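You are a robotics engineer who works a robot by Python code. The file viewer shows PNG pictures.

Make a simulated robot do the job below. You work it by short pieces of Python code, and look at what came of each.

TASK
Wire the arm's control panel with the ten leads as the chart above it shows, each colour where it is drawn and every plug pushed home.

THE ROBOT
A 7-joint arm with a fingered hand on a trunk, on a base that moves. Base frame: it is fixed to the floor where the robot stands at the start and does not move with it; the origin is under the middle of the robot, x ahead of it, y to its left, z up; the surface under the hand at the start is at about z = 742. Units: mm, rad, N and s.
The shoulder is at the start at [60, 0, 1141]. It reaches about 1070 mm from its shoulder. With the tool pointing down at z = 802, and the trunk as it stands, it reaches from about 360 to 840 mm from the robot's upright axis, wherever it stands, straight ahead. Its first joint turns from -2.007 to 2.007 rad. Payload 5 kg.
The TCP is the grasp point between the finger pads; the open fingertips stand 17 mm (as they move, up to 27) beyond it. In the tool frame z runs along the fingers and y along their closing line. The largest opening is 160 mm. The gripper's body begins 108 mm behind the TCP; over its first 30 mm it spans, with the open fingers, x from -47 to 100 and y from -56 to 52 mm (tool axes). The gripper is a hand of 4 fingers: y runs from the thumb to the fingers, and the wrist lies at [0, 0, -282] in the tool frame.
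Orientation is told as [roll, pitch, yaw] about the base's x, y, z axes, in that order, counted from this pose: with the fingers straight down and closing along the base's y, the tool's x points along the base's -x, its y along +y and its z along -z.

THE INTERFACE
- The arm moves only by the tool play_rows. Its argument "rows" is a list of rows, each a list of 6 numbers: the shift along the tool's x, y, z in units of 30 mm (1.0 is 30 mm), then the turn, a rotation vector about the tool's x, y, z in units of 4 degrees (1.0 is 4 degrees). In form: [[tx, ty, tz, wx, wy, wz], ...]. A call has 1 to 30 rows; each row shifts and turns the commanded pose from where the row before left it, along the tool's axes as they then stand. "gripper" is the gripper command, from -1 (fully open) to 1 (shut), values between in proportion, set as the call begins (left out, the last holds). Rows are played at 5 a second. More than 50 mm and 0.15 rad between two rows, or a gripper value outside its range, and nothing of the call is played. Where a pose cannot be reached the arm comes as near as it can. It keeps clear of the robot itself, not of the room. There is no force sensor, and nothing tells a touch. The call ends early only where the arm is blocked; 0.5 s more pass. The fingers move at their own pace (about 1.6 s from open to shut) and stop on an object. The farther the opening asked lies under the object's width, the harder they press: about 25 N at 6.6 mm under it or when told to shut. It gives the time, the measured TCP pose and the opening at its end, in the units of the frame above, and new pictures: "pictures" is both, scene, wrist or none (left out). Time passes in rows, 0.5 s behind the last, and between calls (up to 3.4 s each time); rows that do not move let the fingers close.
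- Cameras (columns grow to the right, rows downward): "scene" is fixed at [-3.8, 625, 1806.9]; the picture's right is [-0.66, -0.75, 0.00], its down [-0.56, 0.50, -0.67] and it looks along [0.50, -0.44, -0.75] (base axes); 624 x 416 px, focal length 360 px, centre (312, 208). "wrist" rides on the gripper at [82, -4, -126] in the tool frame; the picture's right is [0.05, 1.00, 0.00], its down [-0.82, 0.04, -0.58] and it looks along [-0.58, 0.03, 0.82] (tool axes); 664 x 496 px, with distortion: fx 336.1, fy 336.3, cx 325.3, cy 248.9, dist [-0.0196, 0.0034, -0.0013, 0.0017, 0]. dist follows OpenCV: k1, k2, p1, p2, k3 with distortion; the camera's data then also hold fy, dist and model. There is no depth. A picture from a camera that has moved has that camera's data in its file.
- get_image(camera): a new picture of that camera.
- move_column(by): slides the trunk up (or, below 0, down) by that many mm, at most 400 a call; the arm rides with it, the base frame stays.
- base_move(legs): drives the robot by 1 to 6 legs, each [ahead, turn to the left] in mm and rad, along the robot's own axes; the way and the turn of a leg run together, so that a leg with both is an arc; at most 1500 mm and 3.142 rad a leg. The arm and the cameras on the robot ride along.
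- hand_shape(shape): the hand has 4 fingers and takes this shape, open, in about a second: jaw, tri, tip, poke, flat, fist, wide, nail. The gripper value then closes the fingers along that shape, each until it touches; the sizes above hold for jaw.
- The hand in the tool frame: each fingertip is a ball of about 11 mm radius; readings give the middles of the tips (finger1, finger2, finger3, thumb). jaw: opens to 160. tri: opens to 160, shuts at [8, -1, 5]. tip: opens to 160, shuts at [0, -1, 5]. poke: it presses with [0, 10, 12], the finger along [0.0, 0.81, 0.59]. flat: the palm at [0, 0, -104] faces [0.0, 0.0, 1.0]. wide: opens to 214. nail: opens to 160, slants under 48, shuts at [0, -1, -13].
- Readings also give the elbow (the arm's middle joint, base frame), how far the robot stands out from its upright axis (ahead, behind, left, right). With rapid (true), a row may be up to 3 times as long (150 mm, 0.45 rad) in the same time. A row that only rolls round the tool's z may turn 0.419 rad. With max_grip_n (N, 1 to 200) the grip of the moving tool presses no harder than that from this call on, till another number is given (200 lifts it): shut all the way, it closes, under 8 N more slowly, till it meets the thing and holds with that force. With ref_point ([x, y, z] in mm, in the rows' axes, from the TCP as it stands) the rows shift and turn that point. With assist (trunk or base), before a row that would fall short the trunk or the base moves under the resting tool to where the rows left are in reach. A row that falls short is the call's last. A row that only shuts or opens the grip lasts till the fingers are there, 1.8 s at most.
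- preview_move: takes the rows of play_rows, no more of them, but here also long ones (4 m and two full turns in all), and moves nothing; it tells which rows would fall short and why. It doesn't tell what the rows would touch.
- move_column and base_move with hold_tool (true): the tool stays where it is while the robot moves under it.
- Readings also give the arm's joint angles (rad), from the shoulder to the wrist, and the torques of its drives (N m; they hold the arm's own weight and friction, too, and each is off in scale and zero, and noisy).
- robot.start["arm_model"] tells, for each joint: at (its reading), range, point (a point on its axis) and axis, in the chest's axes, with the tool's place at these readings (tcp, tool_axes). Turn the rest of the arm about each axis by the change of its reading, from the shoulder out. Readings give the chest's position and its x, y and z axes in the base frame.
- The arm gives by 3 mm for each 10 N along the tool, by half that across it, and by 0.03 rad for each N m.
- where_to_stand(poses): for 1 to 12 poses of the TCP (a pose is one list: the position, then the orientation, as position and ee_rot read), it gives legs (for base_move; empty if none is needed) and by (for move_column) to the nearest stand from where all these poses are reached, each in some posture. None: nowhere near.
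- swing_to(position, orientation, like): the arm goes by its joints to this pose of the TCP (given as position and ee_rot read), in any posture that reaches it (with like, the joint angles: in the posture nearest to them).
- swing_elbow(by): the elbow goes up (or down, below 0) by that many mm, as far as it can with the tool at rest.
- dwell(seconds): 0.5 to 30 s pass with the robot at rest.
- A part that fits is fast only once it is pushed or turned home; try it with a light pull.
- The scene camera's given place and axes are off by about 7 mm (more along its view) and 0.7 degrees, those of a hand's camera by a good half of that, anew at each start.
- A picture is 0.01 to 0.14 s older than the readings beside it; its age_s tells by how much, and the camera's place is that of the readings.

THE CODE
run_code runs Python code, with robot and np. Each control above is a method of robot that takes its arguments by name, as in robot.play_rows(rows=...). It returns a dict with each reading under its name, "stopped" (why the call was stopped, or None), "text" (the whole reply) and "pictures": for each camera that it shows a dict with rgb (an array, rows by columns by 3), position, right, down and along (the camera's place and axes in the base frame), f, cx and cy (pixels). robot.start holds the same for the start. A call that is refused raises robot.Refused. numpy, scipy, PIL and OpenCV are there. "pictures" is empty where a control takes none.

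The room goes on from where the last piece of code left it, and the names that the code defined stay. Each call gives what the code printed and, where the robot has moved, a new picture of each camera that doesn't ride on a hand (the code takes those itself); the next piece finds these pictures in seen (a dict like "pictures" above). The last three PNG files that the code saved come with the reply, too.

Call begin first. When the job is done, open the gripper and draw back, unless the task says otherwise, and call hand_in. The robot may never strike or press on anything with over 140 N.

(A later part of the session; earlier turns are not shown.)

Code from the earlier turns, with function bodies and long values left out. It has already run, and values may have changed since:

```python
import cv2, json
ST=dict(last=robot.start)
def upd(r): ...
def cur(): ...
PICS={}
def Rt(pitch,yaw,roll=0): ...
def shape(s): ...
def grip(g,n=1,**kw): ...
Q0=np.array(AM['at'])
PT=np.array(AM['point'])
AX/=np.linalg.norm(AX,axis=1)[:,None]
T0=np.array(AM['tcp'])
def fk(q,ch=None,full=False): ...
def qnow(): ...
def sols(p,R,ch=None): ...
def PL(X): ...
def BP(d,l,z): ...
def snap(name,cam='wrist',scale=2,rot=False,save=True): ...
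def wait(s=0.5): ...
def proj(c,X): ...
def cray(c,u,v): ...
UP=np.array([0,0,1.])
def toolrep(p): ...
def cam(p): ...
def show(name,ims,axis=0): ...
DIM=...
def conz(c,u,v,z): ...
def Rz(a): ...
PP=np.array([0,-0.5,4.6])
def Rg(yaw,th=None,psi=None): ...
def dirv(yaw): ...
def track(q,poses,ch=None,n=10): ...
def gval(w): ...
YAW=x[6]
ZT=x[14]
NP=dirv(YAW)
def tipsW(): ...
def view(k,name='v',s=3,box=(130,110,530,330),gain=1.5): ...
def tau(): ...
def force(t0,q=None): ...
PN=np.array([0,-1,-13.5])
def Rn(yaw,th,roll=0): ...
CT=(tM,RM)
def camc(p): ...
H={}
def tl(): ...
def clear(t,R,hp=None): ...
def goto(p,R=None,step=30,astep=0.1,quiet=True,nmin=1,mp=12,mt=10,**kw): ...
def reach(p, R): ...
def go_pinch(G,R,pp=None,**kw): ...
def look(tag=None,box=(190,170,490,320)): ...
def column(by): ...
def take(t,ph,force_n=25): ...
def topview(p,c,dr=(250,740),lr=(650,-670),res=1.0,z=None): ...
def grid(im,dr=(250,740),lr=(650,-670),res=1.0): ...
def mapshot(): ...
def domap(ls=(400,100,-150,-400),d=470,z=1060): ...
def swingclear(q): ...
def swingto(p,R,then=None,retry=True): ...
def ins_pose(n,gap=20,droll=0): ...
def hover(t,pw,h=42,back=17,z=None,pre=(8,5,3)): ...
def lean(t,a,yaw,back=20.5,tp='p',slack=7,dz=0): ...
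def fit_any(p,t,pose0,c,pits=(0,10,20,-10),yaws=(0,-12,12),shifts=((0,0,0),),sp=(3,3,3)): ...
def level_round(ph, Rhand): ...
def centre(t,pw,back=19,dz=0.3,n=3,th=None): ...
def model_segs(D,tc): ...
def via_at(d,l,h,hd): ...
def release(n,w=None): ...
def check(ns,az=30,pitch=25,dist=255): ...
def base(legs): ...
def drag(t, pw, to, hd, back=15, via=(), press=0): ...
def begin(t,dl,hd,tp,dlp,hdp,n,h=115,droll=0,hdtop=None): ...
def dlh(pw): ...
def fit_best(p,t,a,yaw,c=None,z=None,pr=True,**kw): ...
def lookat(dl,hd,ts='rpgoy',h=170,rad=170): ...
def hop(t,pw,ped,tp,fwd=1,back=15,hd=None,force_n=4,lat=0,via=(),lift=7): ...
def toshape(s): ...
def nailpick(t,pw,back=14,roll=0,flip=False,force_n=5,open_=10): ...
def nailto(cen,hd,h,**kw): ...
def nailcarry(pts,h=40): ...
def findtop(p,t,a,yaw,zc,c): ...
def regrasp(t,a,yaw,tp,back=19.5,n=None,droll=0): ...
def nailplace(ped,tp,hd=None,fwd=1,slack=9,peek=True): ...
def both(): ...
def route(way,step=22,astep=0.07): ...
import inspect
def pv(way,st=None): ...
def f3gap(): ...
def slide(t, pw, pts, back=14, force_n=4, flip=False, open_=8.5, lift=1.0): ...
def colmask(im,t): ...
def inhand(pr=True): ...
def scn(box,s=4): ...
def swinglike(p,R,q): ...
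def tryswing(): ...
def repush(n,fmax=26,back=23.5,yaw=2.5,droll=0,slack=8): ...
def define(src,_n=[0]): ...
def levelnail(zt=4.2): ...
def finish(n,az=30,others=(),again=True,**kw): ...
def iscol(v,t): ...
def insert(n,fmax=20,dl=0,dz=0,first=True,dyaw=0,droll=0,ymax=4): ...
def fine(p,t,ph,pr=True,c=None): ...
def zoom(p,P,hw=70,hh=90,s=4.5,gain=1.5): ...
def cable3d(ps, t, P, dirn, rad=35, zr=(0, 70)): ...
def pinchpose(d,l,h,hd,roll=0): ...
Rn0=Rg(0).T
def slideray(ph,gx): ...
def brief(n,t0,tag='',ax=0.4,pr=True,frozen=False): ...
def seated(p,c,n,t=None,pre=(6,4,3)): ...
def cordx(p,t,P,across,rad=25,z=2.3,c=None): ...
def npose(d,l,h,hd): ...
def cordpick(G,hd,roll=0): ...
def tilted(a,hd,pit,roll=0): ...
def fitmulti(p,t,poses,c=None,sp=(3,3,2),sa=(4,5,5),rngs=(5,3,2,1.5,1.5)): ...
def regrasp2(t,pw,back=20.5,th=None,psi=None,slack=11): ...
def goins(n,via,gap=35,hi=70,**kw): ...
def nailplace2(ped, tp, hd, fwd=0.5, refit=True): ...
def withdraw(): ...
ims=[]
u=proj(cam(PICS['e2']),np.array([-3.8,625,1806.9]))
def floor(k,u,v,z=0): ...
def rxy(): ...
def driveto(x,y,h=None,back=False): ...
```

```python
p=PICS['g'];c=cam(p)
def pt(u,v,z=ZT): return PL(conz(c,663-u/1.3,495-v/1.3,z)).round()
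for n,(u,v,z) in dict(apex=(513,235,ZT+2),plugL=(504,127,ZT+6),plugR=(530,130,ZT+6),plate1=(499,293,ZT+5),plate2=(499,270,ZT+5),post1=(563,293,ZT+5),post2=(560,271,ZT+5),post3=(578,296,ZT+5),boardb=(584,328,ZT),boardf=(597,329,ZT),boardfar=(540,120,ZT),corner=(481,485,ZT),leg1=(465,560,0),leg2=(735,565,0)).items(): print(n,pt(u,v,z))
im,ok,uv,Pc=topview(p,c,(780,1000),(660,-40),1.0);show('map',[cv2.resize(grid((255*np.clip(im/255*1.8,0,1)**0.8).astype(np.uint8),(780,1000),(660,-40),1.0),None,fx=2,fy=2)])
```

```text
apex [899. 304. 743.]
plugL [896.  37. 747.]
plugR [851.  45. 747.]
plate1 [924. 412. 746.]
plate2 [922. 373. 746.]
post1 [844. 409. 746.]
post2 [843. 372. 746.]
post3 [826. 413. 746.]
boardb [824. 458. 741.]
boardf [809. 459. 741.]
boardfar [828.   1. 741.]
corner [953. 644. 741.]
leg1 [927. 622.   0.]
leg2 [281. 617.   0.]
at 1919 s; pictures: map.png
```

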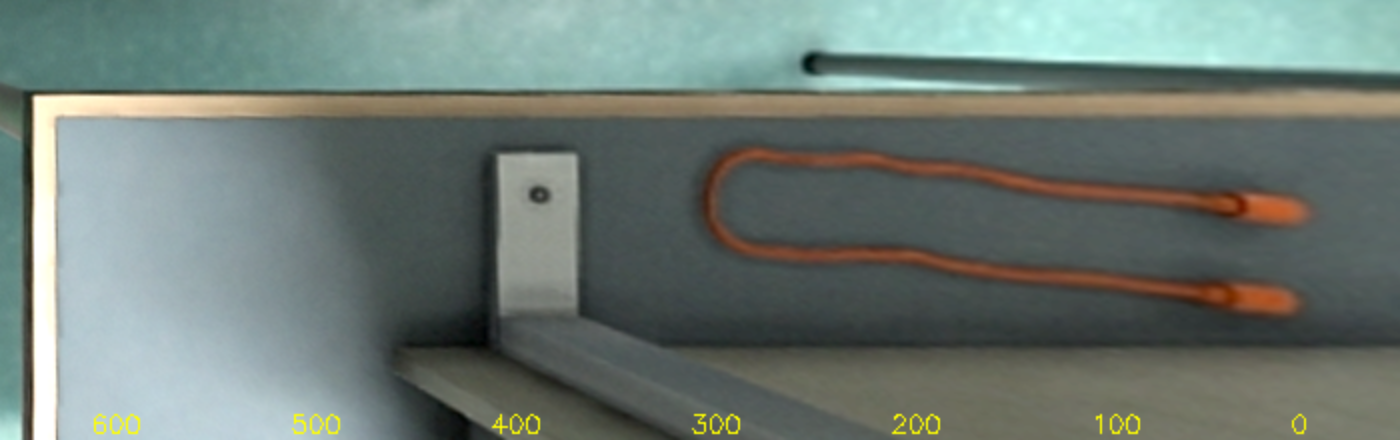

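```python
print(PT.round(0).tolist(),AX.round(2).tolist(),T0,Q0)
def chestat(d,l,hd,z=1250): return BP(d,l,z),Rz(YAW+hd)
R=Rn(YAW-90,0,-3);T=BP(927,265,ZT+10)-R@PN
for st in((1003,990,-90),(1150,930,-105),(1270,800,-120)):
    ch=chestat(*st,1180)
    for q in sols(T,R,ch):
        o=fk(q,ch,full=True);print(st,q,[PL(x).round().tolist() for x in o[2][3:]] if len(o)>2 else o)
```

```text
[[60.0, 0.0, -100.0], [60.0, 0.0, 0.0], [77.0, -2.0, 115.0], [155.0, -16.0, 377.0], [275.0, -46.0, 424.0], [533.0, -112.0, 441.0], [533.0, -112.0, 371.0]] [[0.0, 0.0, -1.0], [0.1, 1.0, 0.0], [0.15, -0.01, 0.99], [0.25, 0.97, -0.02], [0.97, -0.25, 0.06], [0.69, 0.53, -0.5], [0.0, 0.0, -1.0]] [ 533.1 -112.4  158.9] [ 0.1   0.15 -0.16  1.36 -0.64  2.   -2.49]
(1003, 990, -90) [ 0.13  1.2   0.07  1.21 -0.4   0.86 -1.78] [[1.0, -0.0, 0.0], [-0.0, -1.0, -1.0], [1.0, -0.0, -1.0], [-0.0, -0.0, -1.0]]
(1003, 990, -90) [-0.13  1.24 -0.38  1.21 -2.45 -0.9   1.47] [[1.0, -0.0, -0.0], [-0.0, -1.0, -1.0], [-1.0, 0.0, -0.0], [-0.0, -0.0, -1.0]]
(1003, 990, -90) [ 0.29  1.23  0.34  1.21  2.85 -0.92  2.03] [[1.0, -0.0, 0.0], [0.0, -1.0, -1.0], [-1.0, -0.0, -0.0], [-0.0, -0.0, -1.0]]
(1150, 930, -105) [ 0.1   1.14  0.09  1.36 -0.41  0.75 -1.92] [[1.0, -0.0, 0.0], [-0.0, -1.0, -1.0], [1.0, -0.0, -1.0], [-0.0, -0.0, -1.0]]
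(1150, 930, -105) [-0.2   1.18 -0.39  1.36 -2.44 -0.79  1.17] [[1.0, -0.0, -0.0], [-0.0, -1.0, -1.0], [-1.0, 0.0, -0.0], [-0.0, -0.0, -1.0]]
(1150, 930, -105) [ 0.23  1.16  0.28  1.36  2.85 -0.8   1.8 ] [[1.0, -0.0, 0.0], [-0.0, -1.0, -1.0], [-1.0, -0.0, -0.0], [-0.0, -0.0, -1.0]]
(1270, 800, -120) [ 0.13  1.03  0.13  1.64 -0.48  0.55 -2.  ] [[1.0, -1.0, 0.0], [-0.0, -0.0, -1.0], [1.0, -0.0, -1.0], [-0.0, -0.0, -1.0]]
(1270, 800, -120) [-0.26  1.07 -0.39  1.64 -2.38 -0.61  0.74] [[1.0, -0.0, -0.0], [-0.0, -0.0, -1.0], [-1.0, 1.0, -0.0], [-0.0, -0.0, -1.0]]
(1270, 800, -120) [ 0.18  1.03  0.2   1.64  2.82 -0.57  1.52] [[1.0, -1.0, 0.0], [-0.0, -0.0, -1.0], [-1.0, 0.0, -0.0], [-0.0, -0.0, -1.0]]
at 1919 s; pictures: none, as the robot has not moved
```

```python
define(inspect.getsource(clear).replace("boxd(Q,[814,-492,700],[840,462,1306])","boxd(Q,[808,-492,700],[830,462,1306]),boxd(Q,[826,370,700],[848,414,1306])"))
B=BP(1140,970,0);driveto(B[0],B[1],np.radians(YAW-102));column(-70);toshape('nail');grip(gval(15),max_grip_n=200);print(PL(np.r_[rxy()[:2],0]),qnow())
R=Rn(YAW-90,0,-4);route([(BP(1000,420,ZT+170)-R@PN,R),(BP(965,262,ZT+75)-R@PN,R)]);p=snap('g',rot=True,scale=1.3);print(qnow(),toolrep(p)[0]-p['cmd'][0])
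for l in(285,270,255,240): print(l,cordx(p,'o',BP(922,l,0),NP,rad=18))
```

```text
base [1044.0, 1077.8, -1.654] None [1007.4, 636.1, 1049.1]
column [1044.3, 1076.1, 1183.2] [-0.4  0.7  1. ]
[1146.09  968.54    0.  ] [ 0.09  0.21  0.09  2.3  -0.22  0.74 -1.74]
[ 0.07  1.07  0.05  1.29 -0.4   0.9  -1.93] [ 1.36 -2.61  1.6 ]
285 -0.625
270 -2.5
255 -3.25
240 -3.5
at 1936 s; pictures: scene, g.png
```

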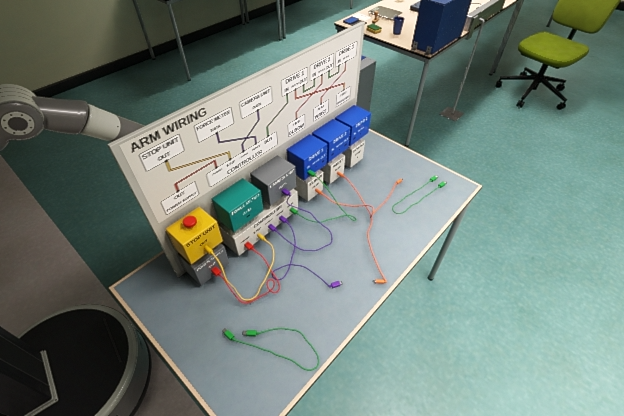

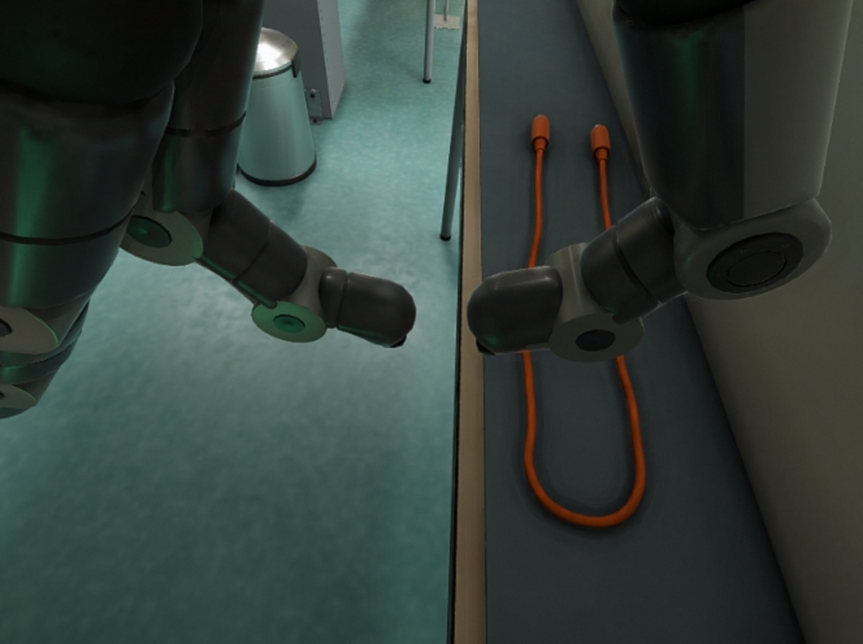

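```python
def toolx(u,v,x):
    o=CT[0];d=cray(CT,663-u/1.3,495-v/1.3);d=d[1] if isinstance(d,tuple) else d;return (o+d*(x-o[0])/d[0]).round(1)
print('thumb disc edge',toolx(830,235,12),toolx(830,235,16),'link',toolx(845,80,10),toolx(858,5,10))
c=camc(p);print('board foot',[PL(conz(c,663-u/1.3,495-v/1.3,ZT)).round(1) for u,v in((700,340),(760,500),(800,600))],'edge',PL(conz(c,663-452/1.3,495-400/1.3,ZT)).round(1))
```

```text
thumb disc edge [ 12.  -81.2 -60.7] [ 16.  -76.7 -64.2] link [ 10.  -62.9 -90.2] [  10.   -57.4 -100.1]
board foot [array([822.6, 211.6, 741.1]), array([820.7, 292.7, 741.1]), array([818.6, 328.9, 741.1])] edge [954.3 257.1 741.1]
at 1936 s; pictures: none, as the robot has not moved
```

```python
G=BP(919.5,268,ZT);t0=tau()
for d in(945,930,919.5):
    go_pinch(BP(d,268,ZT+45),R,PN,step=7,mp=3);print(d,PL(force(t0)).round(0),PL(cur()[0]-ST['cmd'][0]).round(1))
p=snap('g',save=False);x=cordx(p,'o',G,NP,rad=15);print(x);G=G+x*NP
go_pinch(G+[0,0,22],R,PN,mt=-3,mp=3,step=8);t0=tau();go_pinch(G+[0,0,9.3],R,PN,step=5,mt=-8,mp=3);print((tipsW()[[0,1,3],2]-ZT).round(1),'F %.0f'%force(t0)[2]);i0=look()
grip(1,max_grip_n=8);wait(0.6);i1=look();go_pinch(G+[0,0,42],R,PN,step=5,mt=-20,mp=3);i2=look();show('v',[i0,i1,i2],1)
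```

```text
945 [-0. -0. -1.] [ 0.4 -2.2  0.5]
930 [-0. -0. -0.] [-1.  -1.6  0.5]
919.5 [-0. -0. -0.] [ 0.3 -1.2  1.2]
1.5
[ 4.6 12.4 15.5] F 6
at 1945 s; pictures: scene, v.png
```

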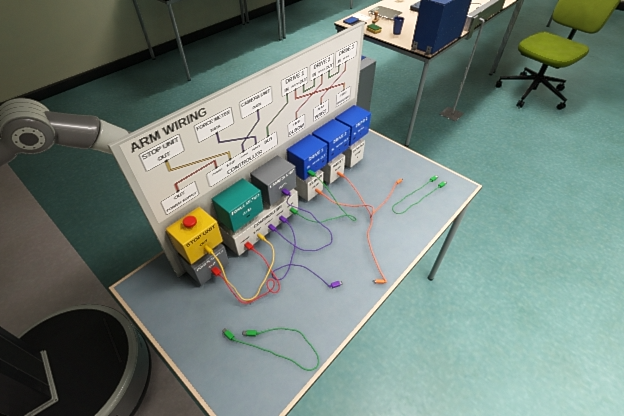

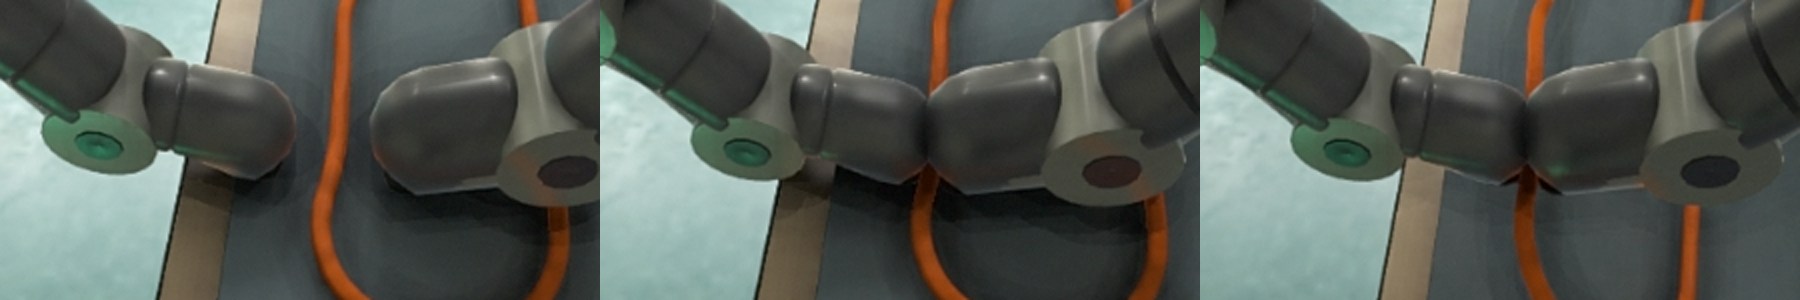

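```python
grip(1,max_grip_n=12);ims=[]
for l,h in((250,130),(230,260),(250,400)):
    go_pinch(BP(922,l,ZT+h),R,PN,step=12,mp=3);snap('g',save=False);ims.append(view('g',None,1,(100,0,600,380),1.6));print(qnow())
show('v',ims,1)
```

```text
[ 0.14  1.02  0.07  1.21 -0.44  1.04 -2.04]
[ 0.13  0.91  0.07  1.07 -0.51  1.35 -2.16]
[ 0.13  0.74  0.05  1.01 -0.59  1.64 -2.31]
at 1954 s; pictures: scene, v.png
```

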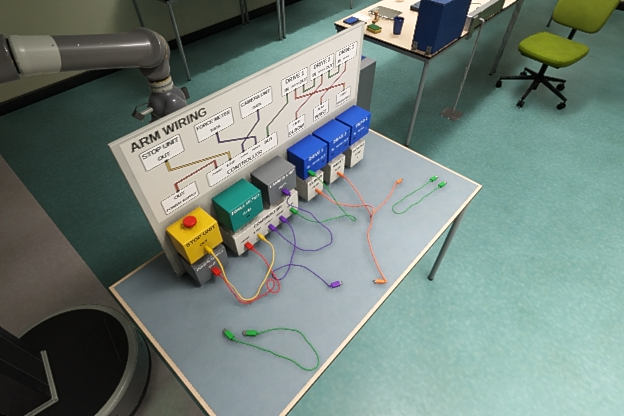

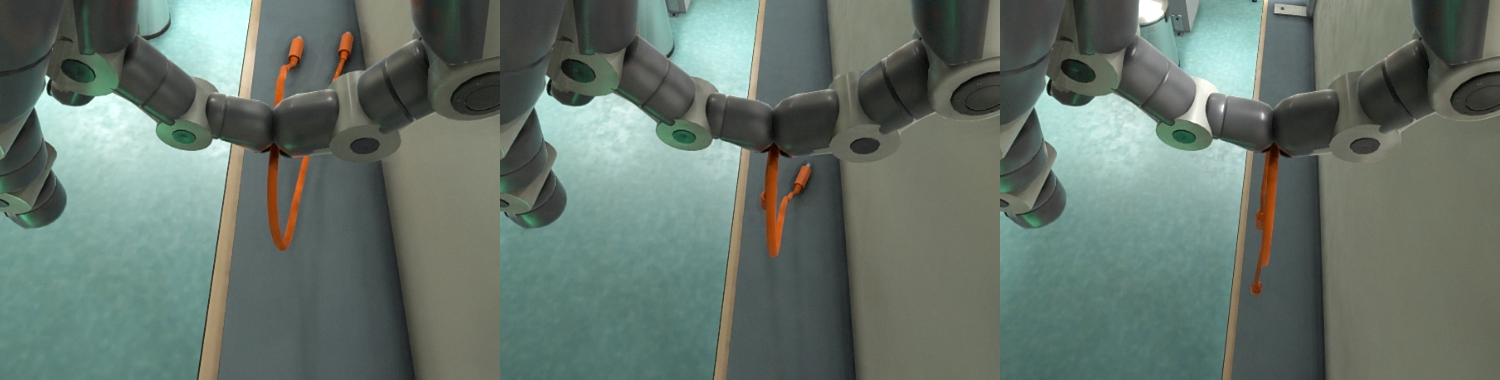

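```python
way=[npose(922,280,400,-165),npose(925,590,400,-165),npose(925,595,400,-90),npose(700,590,400,-90),npose(560,585,390,-100)]
print(pv(way).split('\n')[0])
for w in way: goto(*w,step=14,astep=0.07,mp=8)
wait(2);snap('g',rot=True,scale=1);print(qnow())
```

```text
every row is in reach
[ 0.72  0.67 -0.26  1.17 -0.29  1.57 -3.01]
at 1977 s; pictures: scene, g.png
```

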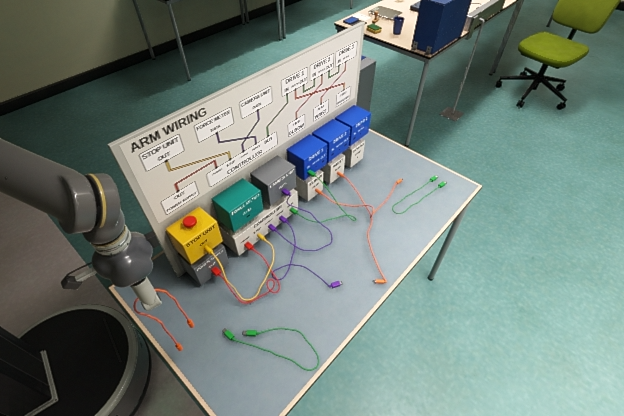

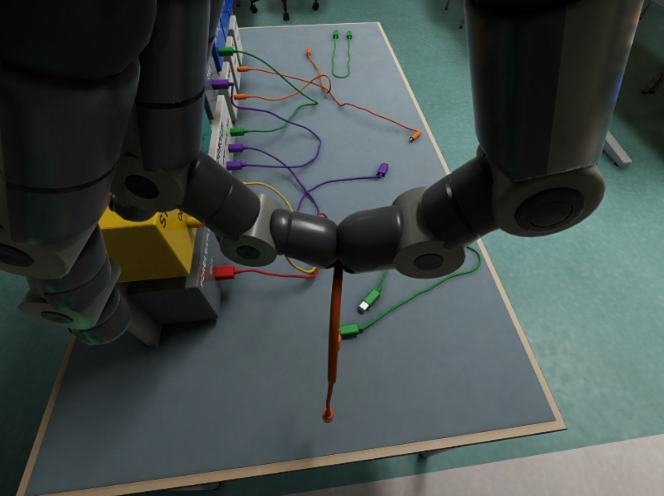

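```python
def npose(d,l,h,hd,pit=0): R=Rt(pit,YAW+hd);return BP(d,l,ZT+h)-R@PN,R
way=[npose(565,570,385,-112),npose(570,568,340,-112,5),npose(620,572,285,-112,10),npose(680,578,210,-112,20),npose(740,585,125,-112,25),npose(775,590,55,-112,25)]
print(pv(way).split('\n')[0]);ims=[]
for i,w in enumerate(way):
    goto(*w,step=12,astep=0.07,mt=0)
    if i in(2,3,5): ims.append(scn((90,250,260,400),3))
show('v',ims,1);print(qnow())
```

```text
every row is in reach
[ 1.26  0.88  0.49  2.25  0.34 -0.29 -2.57]
at 1990 s; pictures: scene, v.png
```

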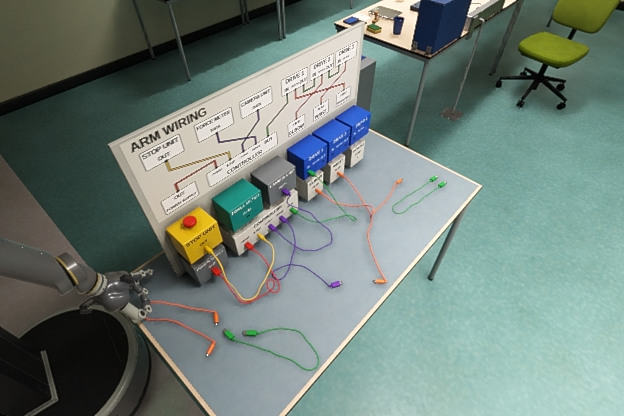

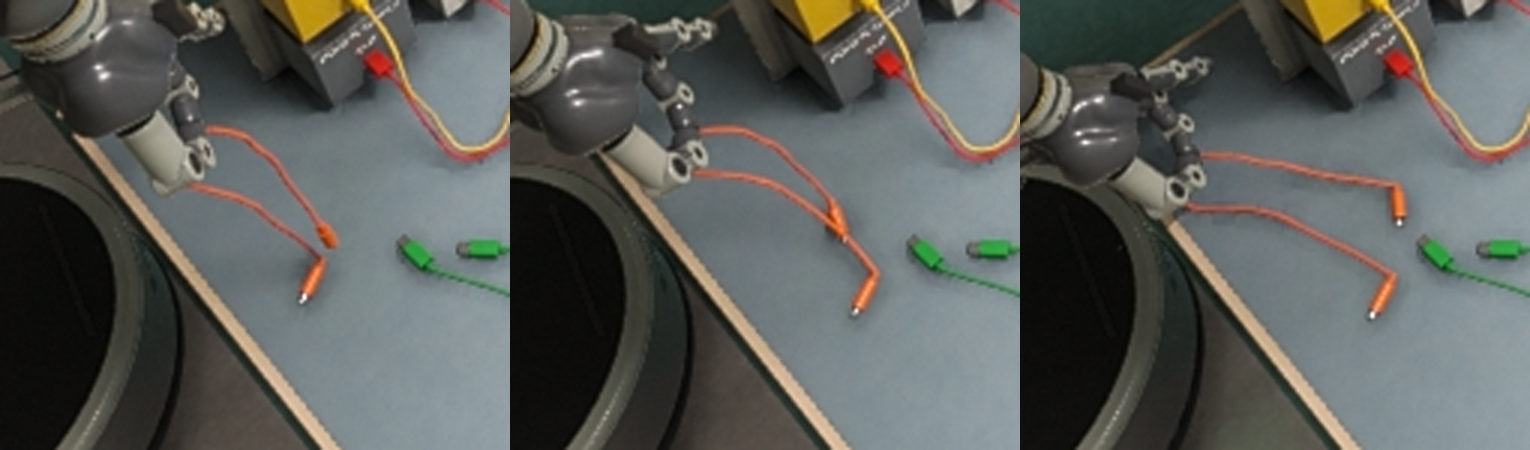

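```python
goto(*npose(790,552,42,-112,25),step=10,mt=0);grip(gval(30),max_grip_n=200);goto(ST['cmd'][0]+BP(0,15,70),mt=0);shape('wide')
goto(BP(760,600,ZT+250),Rt(0,YAW-135));snap('g',rot=True,scale=1.3);print(qnow())
```

```text
[ 0.45  0.4  -0.29  1.98 -0.08  0.91 -2.04]
at 1997 s; pictures: scene, g.png
```

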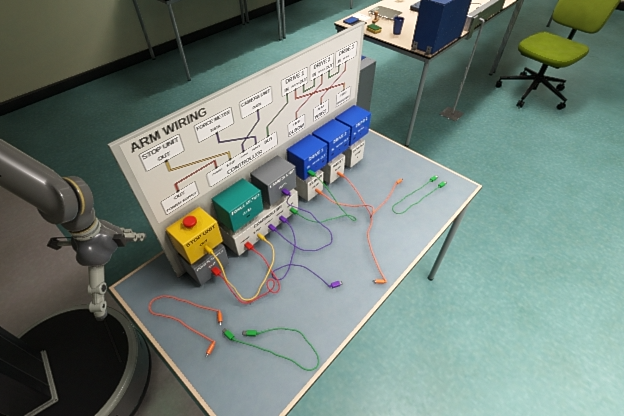

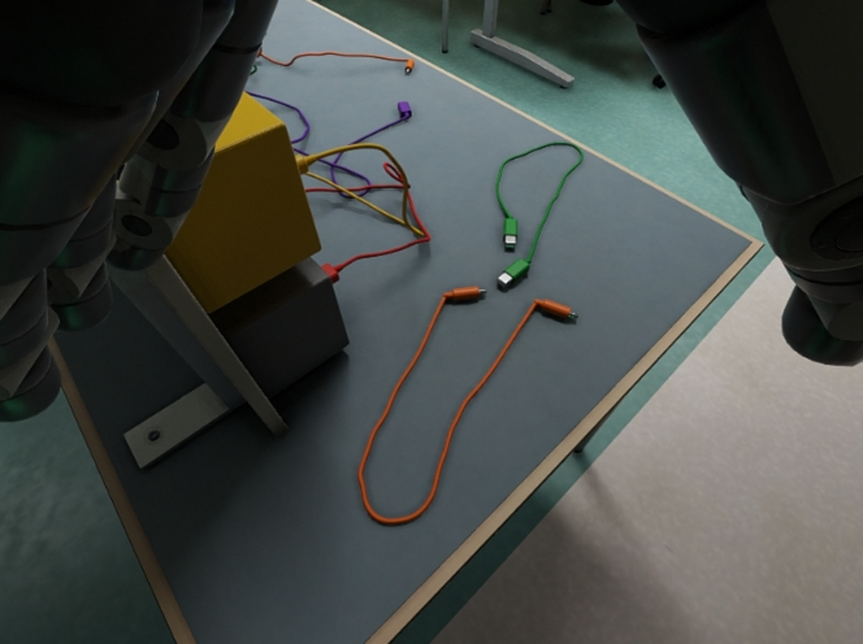

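```python
x0,y0,h0=rxy();goto(np.array([x0+430*np.cos(h0),y0+430*np.sin(h0),1040]),Rt(0,np.degrees(h0)))
base([[-190,0]]);driveto(-330,1230);driveto(-330,30,0.0);driveto(-45,30,0.0);print(ST['last']['stands out'],qnow())
```

```text
base [1060.1, 1269.1, -1.656] None [1024.7, 839.1, 1039.5]
base [-379.1, 1226.7, -3.106] None [-810.7, 1211.8, 1039.1]
base [-303.9, 30.8, 0.051] None [123.5, 61.0, 1040.5]
base [-45.1, 34.3, -0.002] None [387.1, 36.5, 1039.1]
[485.0, 302.0, 345.0, 345.0] [ 0.01  0.06  0.02  2.29 -0.25  0.93 -1.81]
at 2034 s; pictures: scene
```

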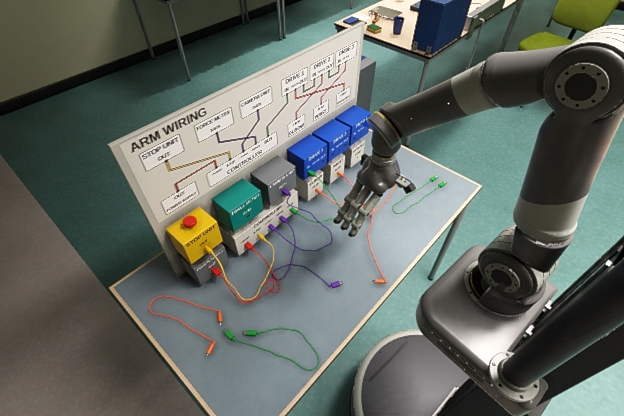

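```python
domap(ls=(480,150,-150,-420))
```

```text
swung [ 0.7   0.76  0.03  1.18 -0.66  1.74 -2.49] cost 2.5
at 2058 s; pictures: scene, map.png
```

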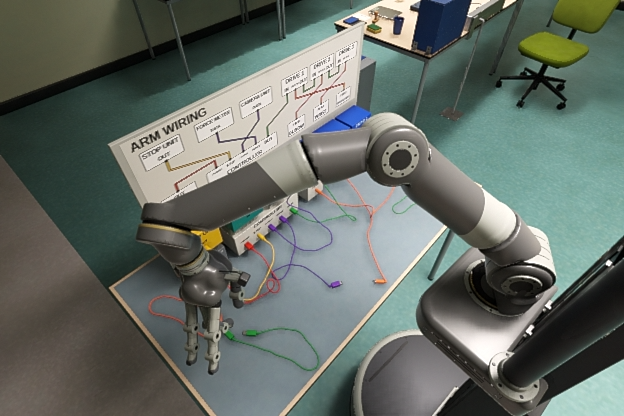

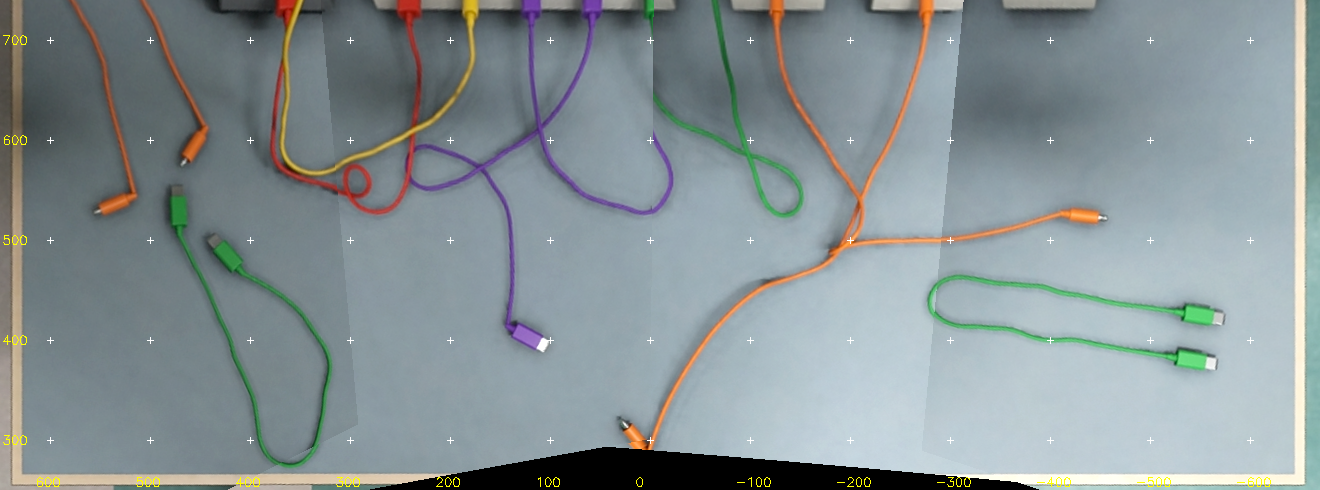

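```python
O=lookat((520,500),-30,'o',h=150,rad=110);A=min(O['o'],key=lambda q:np.linalg.norm(PL(q[0])[:2]-[533,547]))
goto(BP(535,530,ZT+100),Rt(0,YAW-65));nailpick('o',A,back=15.5,flip=True,force_n=8);inhand();print(qnow());grip(1,max_grip_n=11)
goto(*nailto(BP(565,520,0),130,200),step=14);inhand();show('v',ST['ims']+[view('g',None,2,(190,170,490,320),1.2)],1);print(qnow())
```

```text
plug o [581.7 464.5   5.8] hd 146.9 n 15 10
plug o [530.8 548.7   5.5] hd 113.8 n 25 18
plug o [530.8 550.4   8.2] hd 112.4 n 53 42
nail h [14.2 10.7 12.2] F 3 opening 6.0
in hand rpy [ -0.   -1.7 112.4] tips [[-15.2, -14.2, 4.2], [-15.2, 14.2, 7.9]] op 6.0
[-0.82  1.29  0.1   0.92 -0.42  1.1   0.14]
in hand rpy [ -0.1  -8.5 129.1] tips [[-16.3, -14.6, 3.3], [-17.3, 13.8, 6.9]] op 5.2
[-0.76  1.07  0.14  0.92 -0.53  1.38 -0.3 ]
at 2077 s; pictures: scene, s.png, v.png
```

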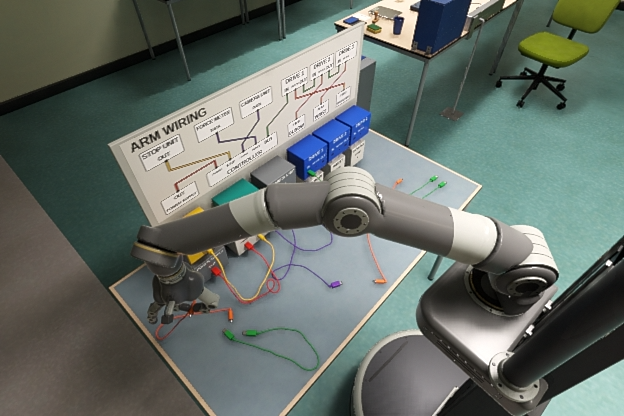

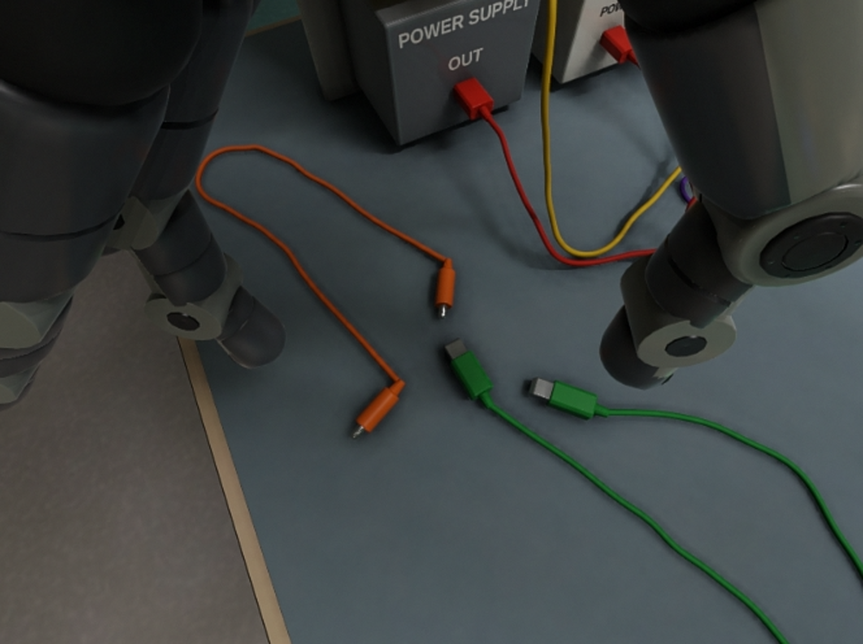

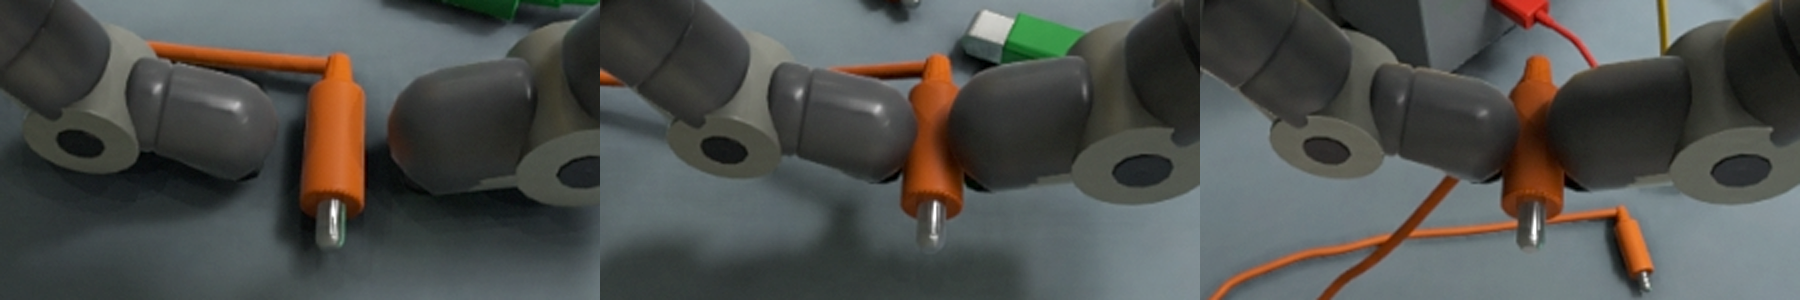

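```python
goto(*nailto(BP(585,520,0),170,400),step=14);inhand();i0=view('g',None,2,(190,170,490,320),1.2);print(qnow())
column(190);inhand();show('v',[i0,view('g',None,2,(190,170,490,320),1.2)],1)
```

```text
in hand rpy [  0.    1.7 171.6] tips [[-16.4, -13.2, 3.3], [-16.0, 14.0, 6.1]] op 5.1
[-0.8   1.13  0.11  0.28 -0.85  2.15 -1.44]
column [-43.5, 35.5, 1373.0] [-0.61 -0.54 -0.53]
in hand rpy [  0.   -1.2 171.2] tips [[-15.6, -13.2, 5.0], [-15.5, 14.0, 7.8]] op 5.1
at 2084 s; pictures: scene, v.png
```

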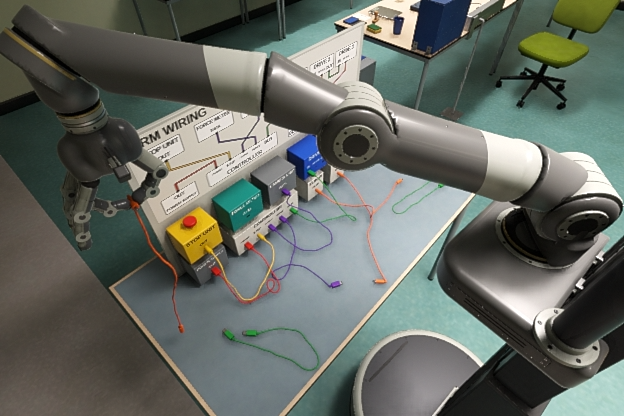

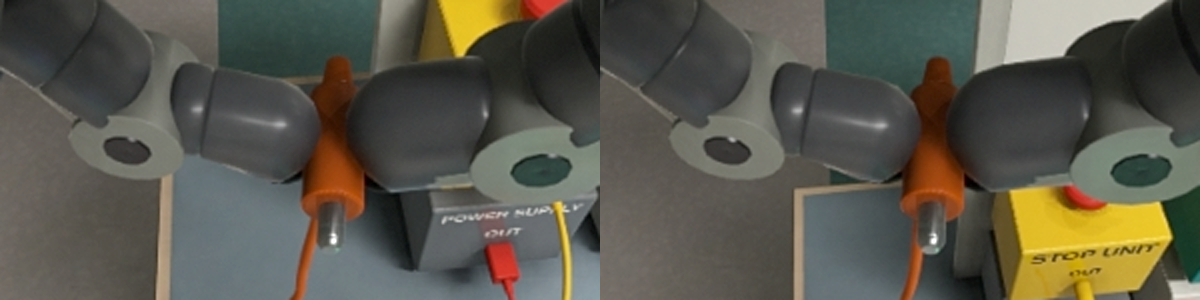

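```python
route([nailto(BP(480,500,0),200,605),nailto(BP(400,540,0),235,605)],step=16);wait(1.5);print(qnow())
route([nailto(BP(400,535,0),240,545),nailto(BP(400,400,0),245,400),nailto(BP(405,250,0),250,230)],step=16);column(-120);inhand();i0=view('g',None,1,(0,0,664,496),1.2)
goto(*nailto(BP(412,175,0),255,55),step=14);inhand();show('v',[i0,view('g',None,1,(0,0,664,496),1.2)],1);print(qnow())
```

```text
[-0.75  0.61  0.46  1.24 -0.74  1.61 -1.92]
column [-42.7, 35.9, 1253.5] [ 0.43 -0.4   0.35]
in hand rpy [  -0.    -2.9 -110.5] tips [[-15.3, -13.3, 8.1], [-15.4, 13.1, 10.1]] op 3.1
in hand rpy [   0.    -2.4 -104.9] tips [[-15.2, -13.2, 8.5], [-15.2, 13.2, 10.5]] op 3.1
[-0.29  0.92  0.17  2.11 -0.88  0.21 -1.83]
at 2107 s; pictures: scene, v.png
```

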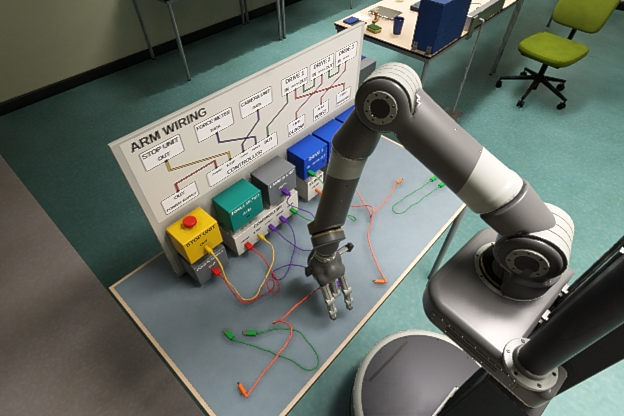

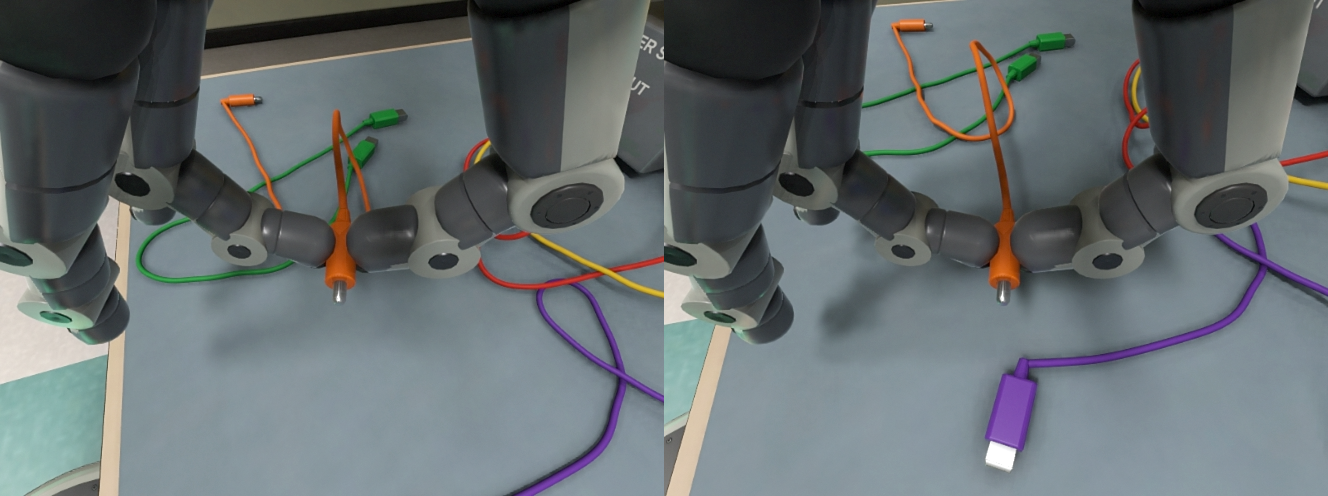

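```python
PED=fit_best(PICS['g'],'p',BP(398,110,ZT),YAW-116,sp=5,sy=8)
a,yA=nailplace2(PED,'p',-106)
```

```text
plug p [397.6 110.5   6.8] hd -118.1 n 49 37
plug p [398.4 110.3   7. ] hd -118.1 n 56 43
at 2114 s; pictures: scene, pl.png
```

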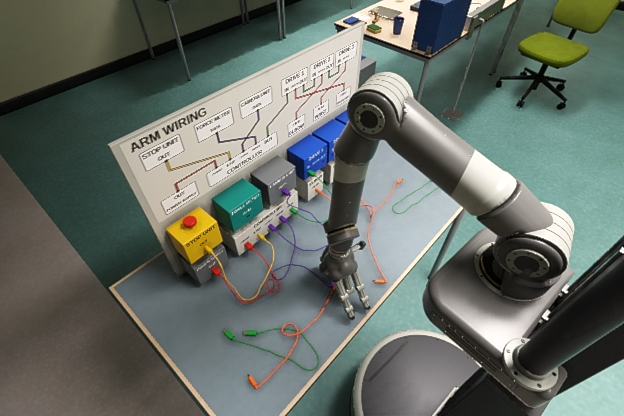

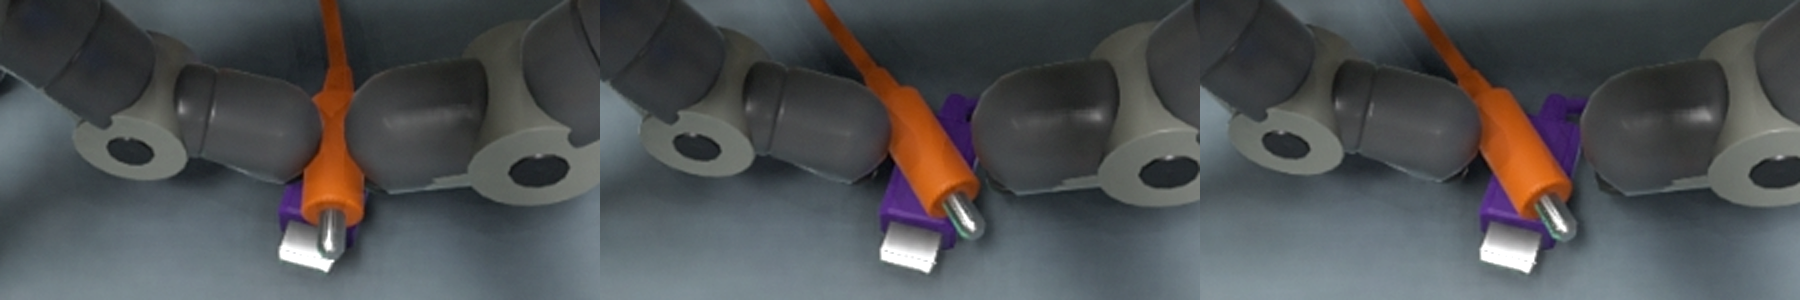

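```python
tc,Rc=ST['cmd'];P=tc+Rc@PN;Q=Rz(28);goto(P+Q@(tc-P)+0.5*UP,Q@Rc,step=1.5,astep=0.05,mt=-15);i0=look()
grip(gval(DIM['o']['W']+12),max_grip_n=200);wait(0.6);i1=look();show('pl',[i0,i1],1)
```

```text
at 2118 s; pictures: scene, pl.png
```

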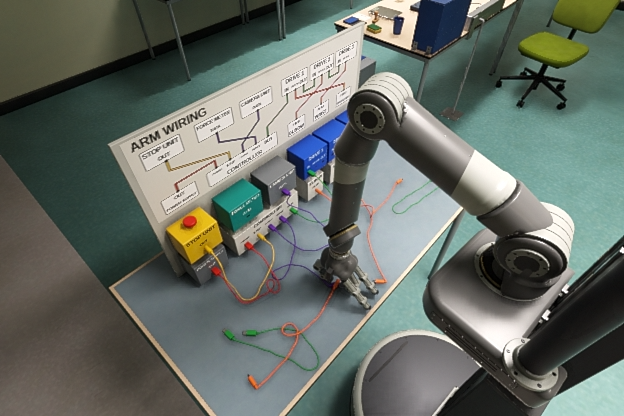

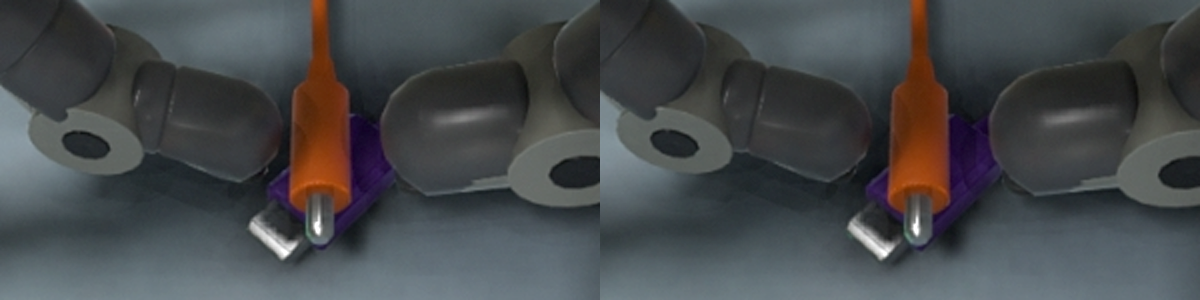

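```python
withdraw();toshape('tip');goto(BP(405,125,ZT+75),Rt(0,YAW+10));yA=YAW-78;cen=PED[0]-PED[1][:,0]*13.65;a=np.r_[(cen+13.6*dirv(yA))[:2],ZT+18.1]
pw,ph=regrasp('o',a,yA,'p',back=20.5);print(qnow())
```

```text
top [403.2 113.3  20.5] hd -75.6 pitch 1.3 41 35
tips [[-21.0, 23.9, 1.5], [-18.5, -23.3, -2.4]] 56 50
[-1.68  1.57 -0.77  1.93  0.42  0.56  0.21]
at 2136 s; pictures: scene, v.png
```

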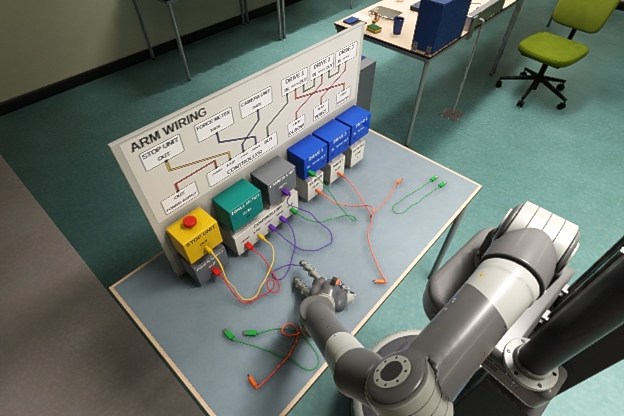

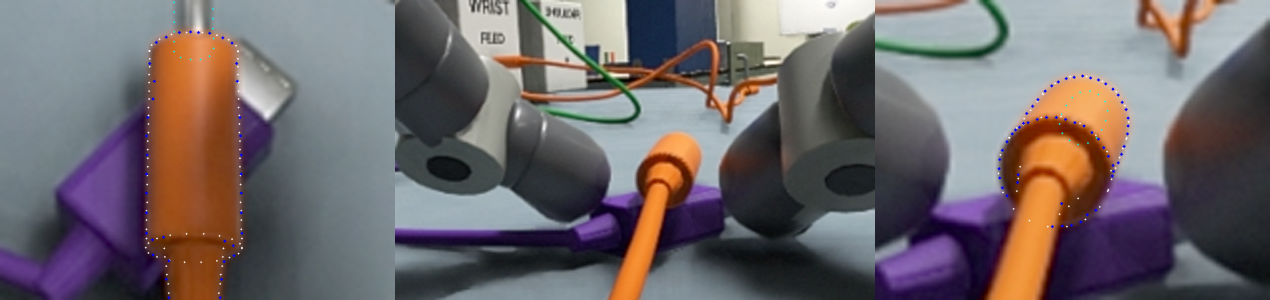

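```python
take('o',ph);H['ph']=level_round(H['ph'],Rg(0));goto(*via_at(420,140,130,-80));upd(robot.swing_elbow(by=250));print(qnow())
way1=[via_at(430,260,380,-80),via_at(440,340,590,-80),via_at(450,150,620,-85),via_at(430,-70,610,-85)]
way2=[via_at(430,-75,545,-80),via_at(480,-180,400,-60),via_at(540,-300,240,-35),via_at(580,-390,130,-10)]
print(pv(way1+way2).split('\n')[0]);tr=track(qnow(),way1+way2);print(tr and (tr[0],tr[1],np.array(tr[2])))
```

```text
opening 10.8
hand d [ 4.4  2.5  2.7 -0.   4.  -8.8] sd [1.  0.2 0.2 0.1 0.3 1.2] n 35 20 mad 0.27 tips [[-28.9, 17.2, -1.6], [-22.3, -13.0, -2.8], [-30.1, 92.8, 28.0]]
[-1.02  0.97 -0.09  2.05 -1.34  0.98  1.22]
every row is in reach
None
at 2145 s; pictures: scene
```

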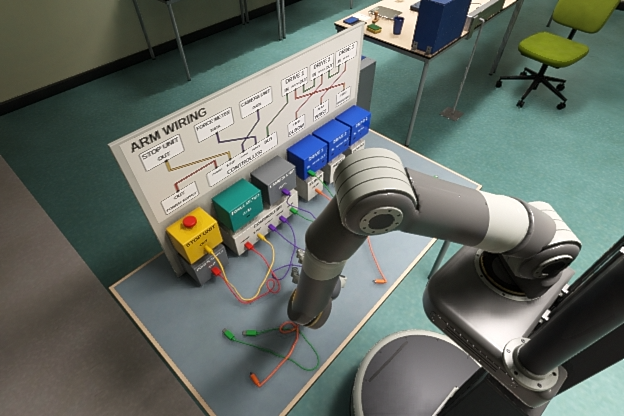

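```python
p=snap('g',save=False);ph0=(PP+Rn0@np.array([20,0.5,-0.4]),Rn0)
ph=fit_any(p,'o',ph0,CT,pits=(0,-7,7),yaws=(0,-8,8),sp=(2,2,2));ph=fine(p,'o',ph,pr=3);both();print(ST['last']['opening'])
```

```text
any [ -13.2    5.  -721.5] rpy [ 171.1   44.5 -174.6] 47 40 tips [[-20.5, 14.2, 1.6], [-20.6, -16.4, 0.7]]
fine 28.0 47 40 (0, -2) dyaw -0.0 tip shift [-0.2 -0.   0. ] tips [[-20.3, 14.2, 1.5], [-20.4, -16.4, 0.7]]
fine 28.0 47 40 (2.5, -2) dyaw 0.0 tip shift [-0.2 -0.   0. ] tips [[-20.3, 14.2, 1.5], [-20.4, -16.4, 0.7]]
fine 28.0 47 40 (-2.5, -2) dyaw -0.0 tip shift [-0.2 -0.   0. ] tips [[-20.3, 14.2, 1.5], [-20.4, -16.4, 0.7]]
10.3
at 2145 s; pictures: v.png
```

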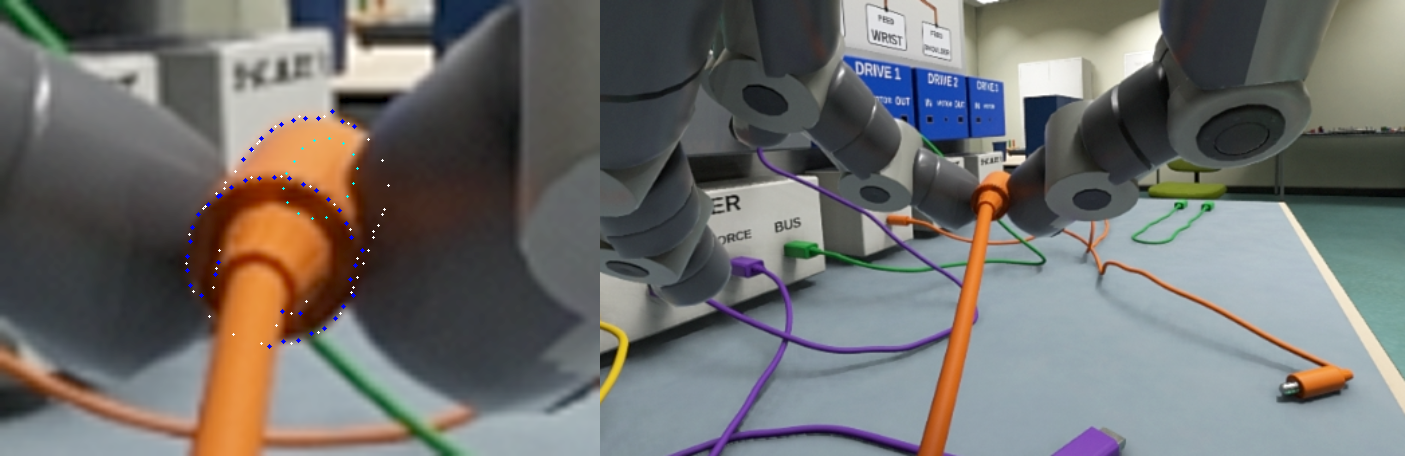

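```python
H['ph']=level_round(ph,Rg(0))
way1=[via_at(430,260,380,-80),via_at(440,340,590,-80),via_at(450,150,620,-85),via_at(430,-70,610,-85)]
way2=[via_at(430,-75,545,-80),via_at(480,-180,400,-60),via_at(540,-300,240,-35),via_at(580,-390,130,-10)]
tx=pv(way1+way2).split('\n')[0];print(tx);assert 'every' in tx
for w in way1: goto(*w,step=20,astep=0.07);print(qnow(),PL(ST['last']['elbow']).round())
wait(3);i0=scn((200,60,500,330),2.5);show('v',[i0])
```

```text
every row is in reach
[-1.06  0.55 -0.05  1.77 -1.11  1.63  0.52] [ 157.  223. 1563.]
[-1.21  0.54 -0.19  1.23 -1.41  2.31 -0.16] [ 129.  236. 1564.]
[-1.04  0.19 -0.25  1.65 -1.35  2.07 -0.07] [  93.  121. 1627.]
[-0.83 -0.15 -0.38  2.03 -1.37  1.72 -0.08] [  15.    9. 1644.]
at 2161 s; pictures: scene, v.png
```

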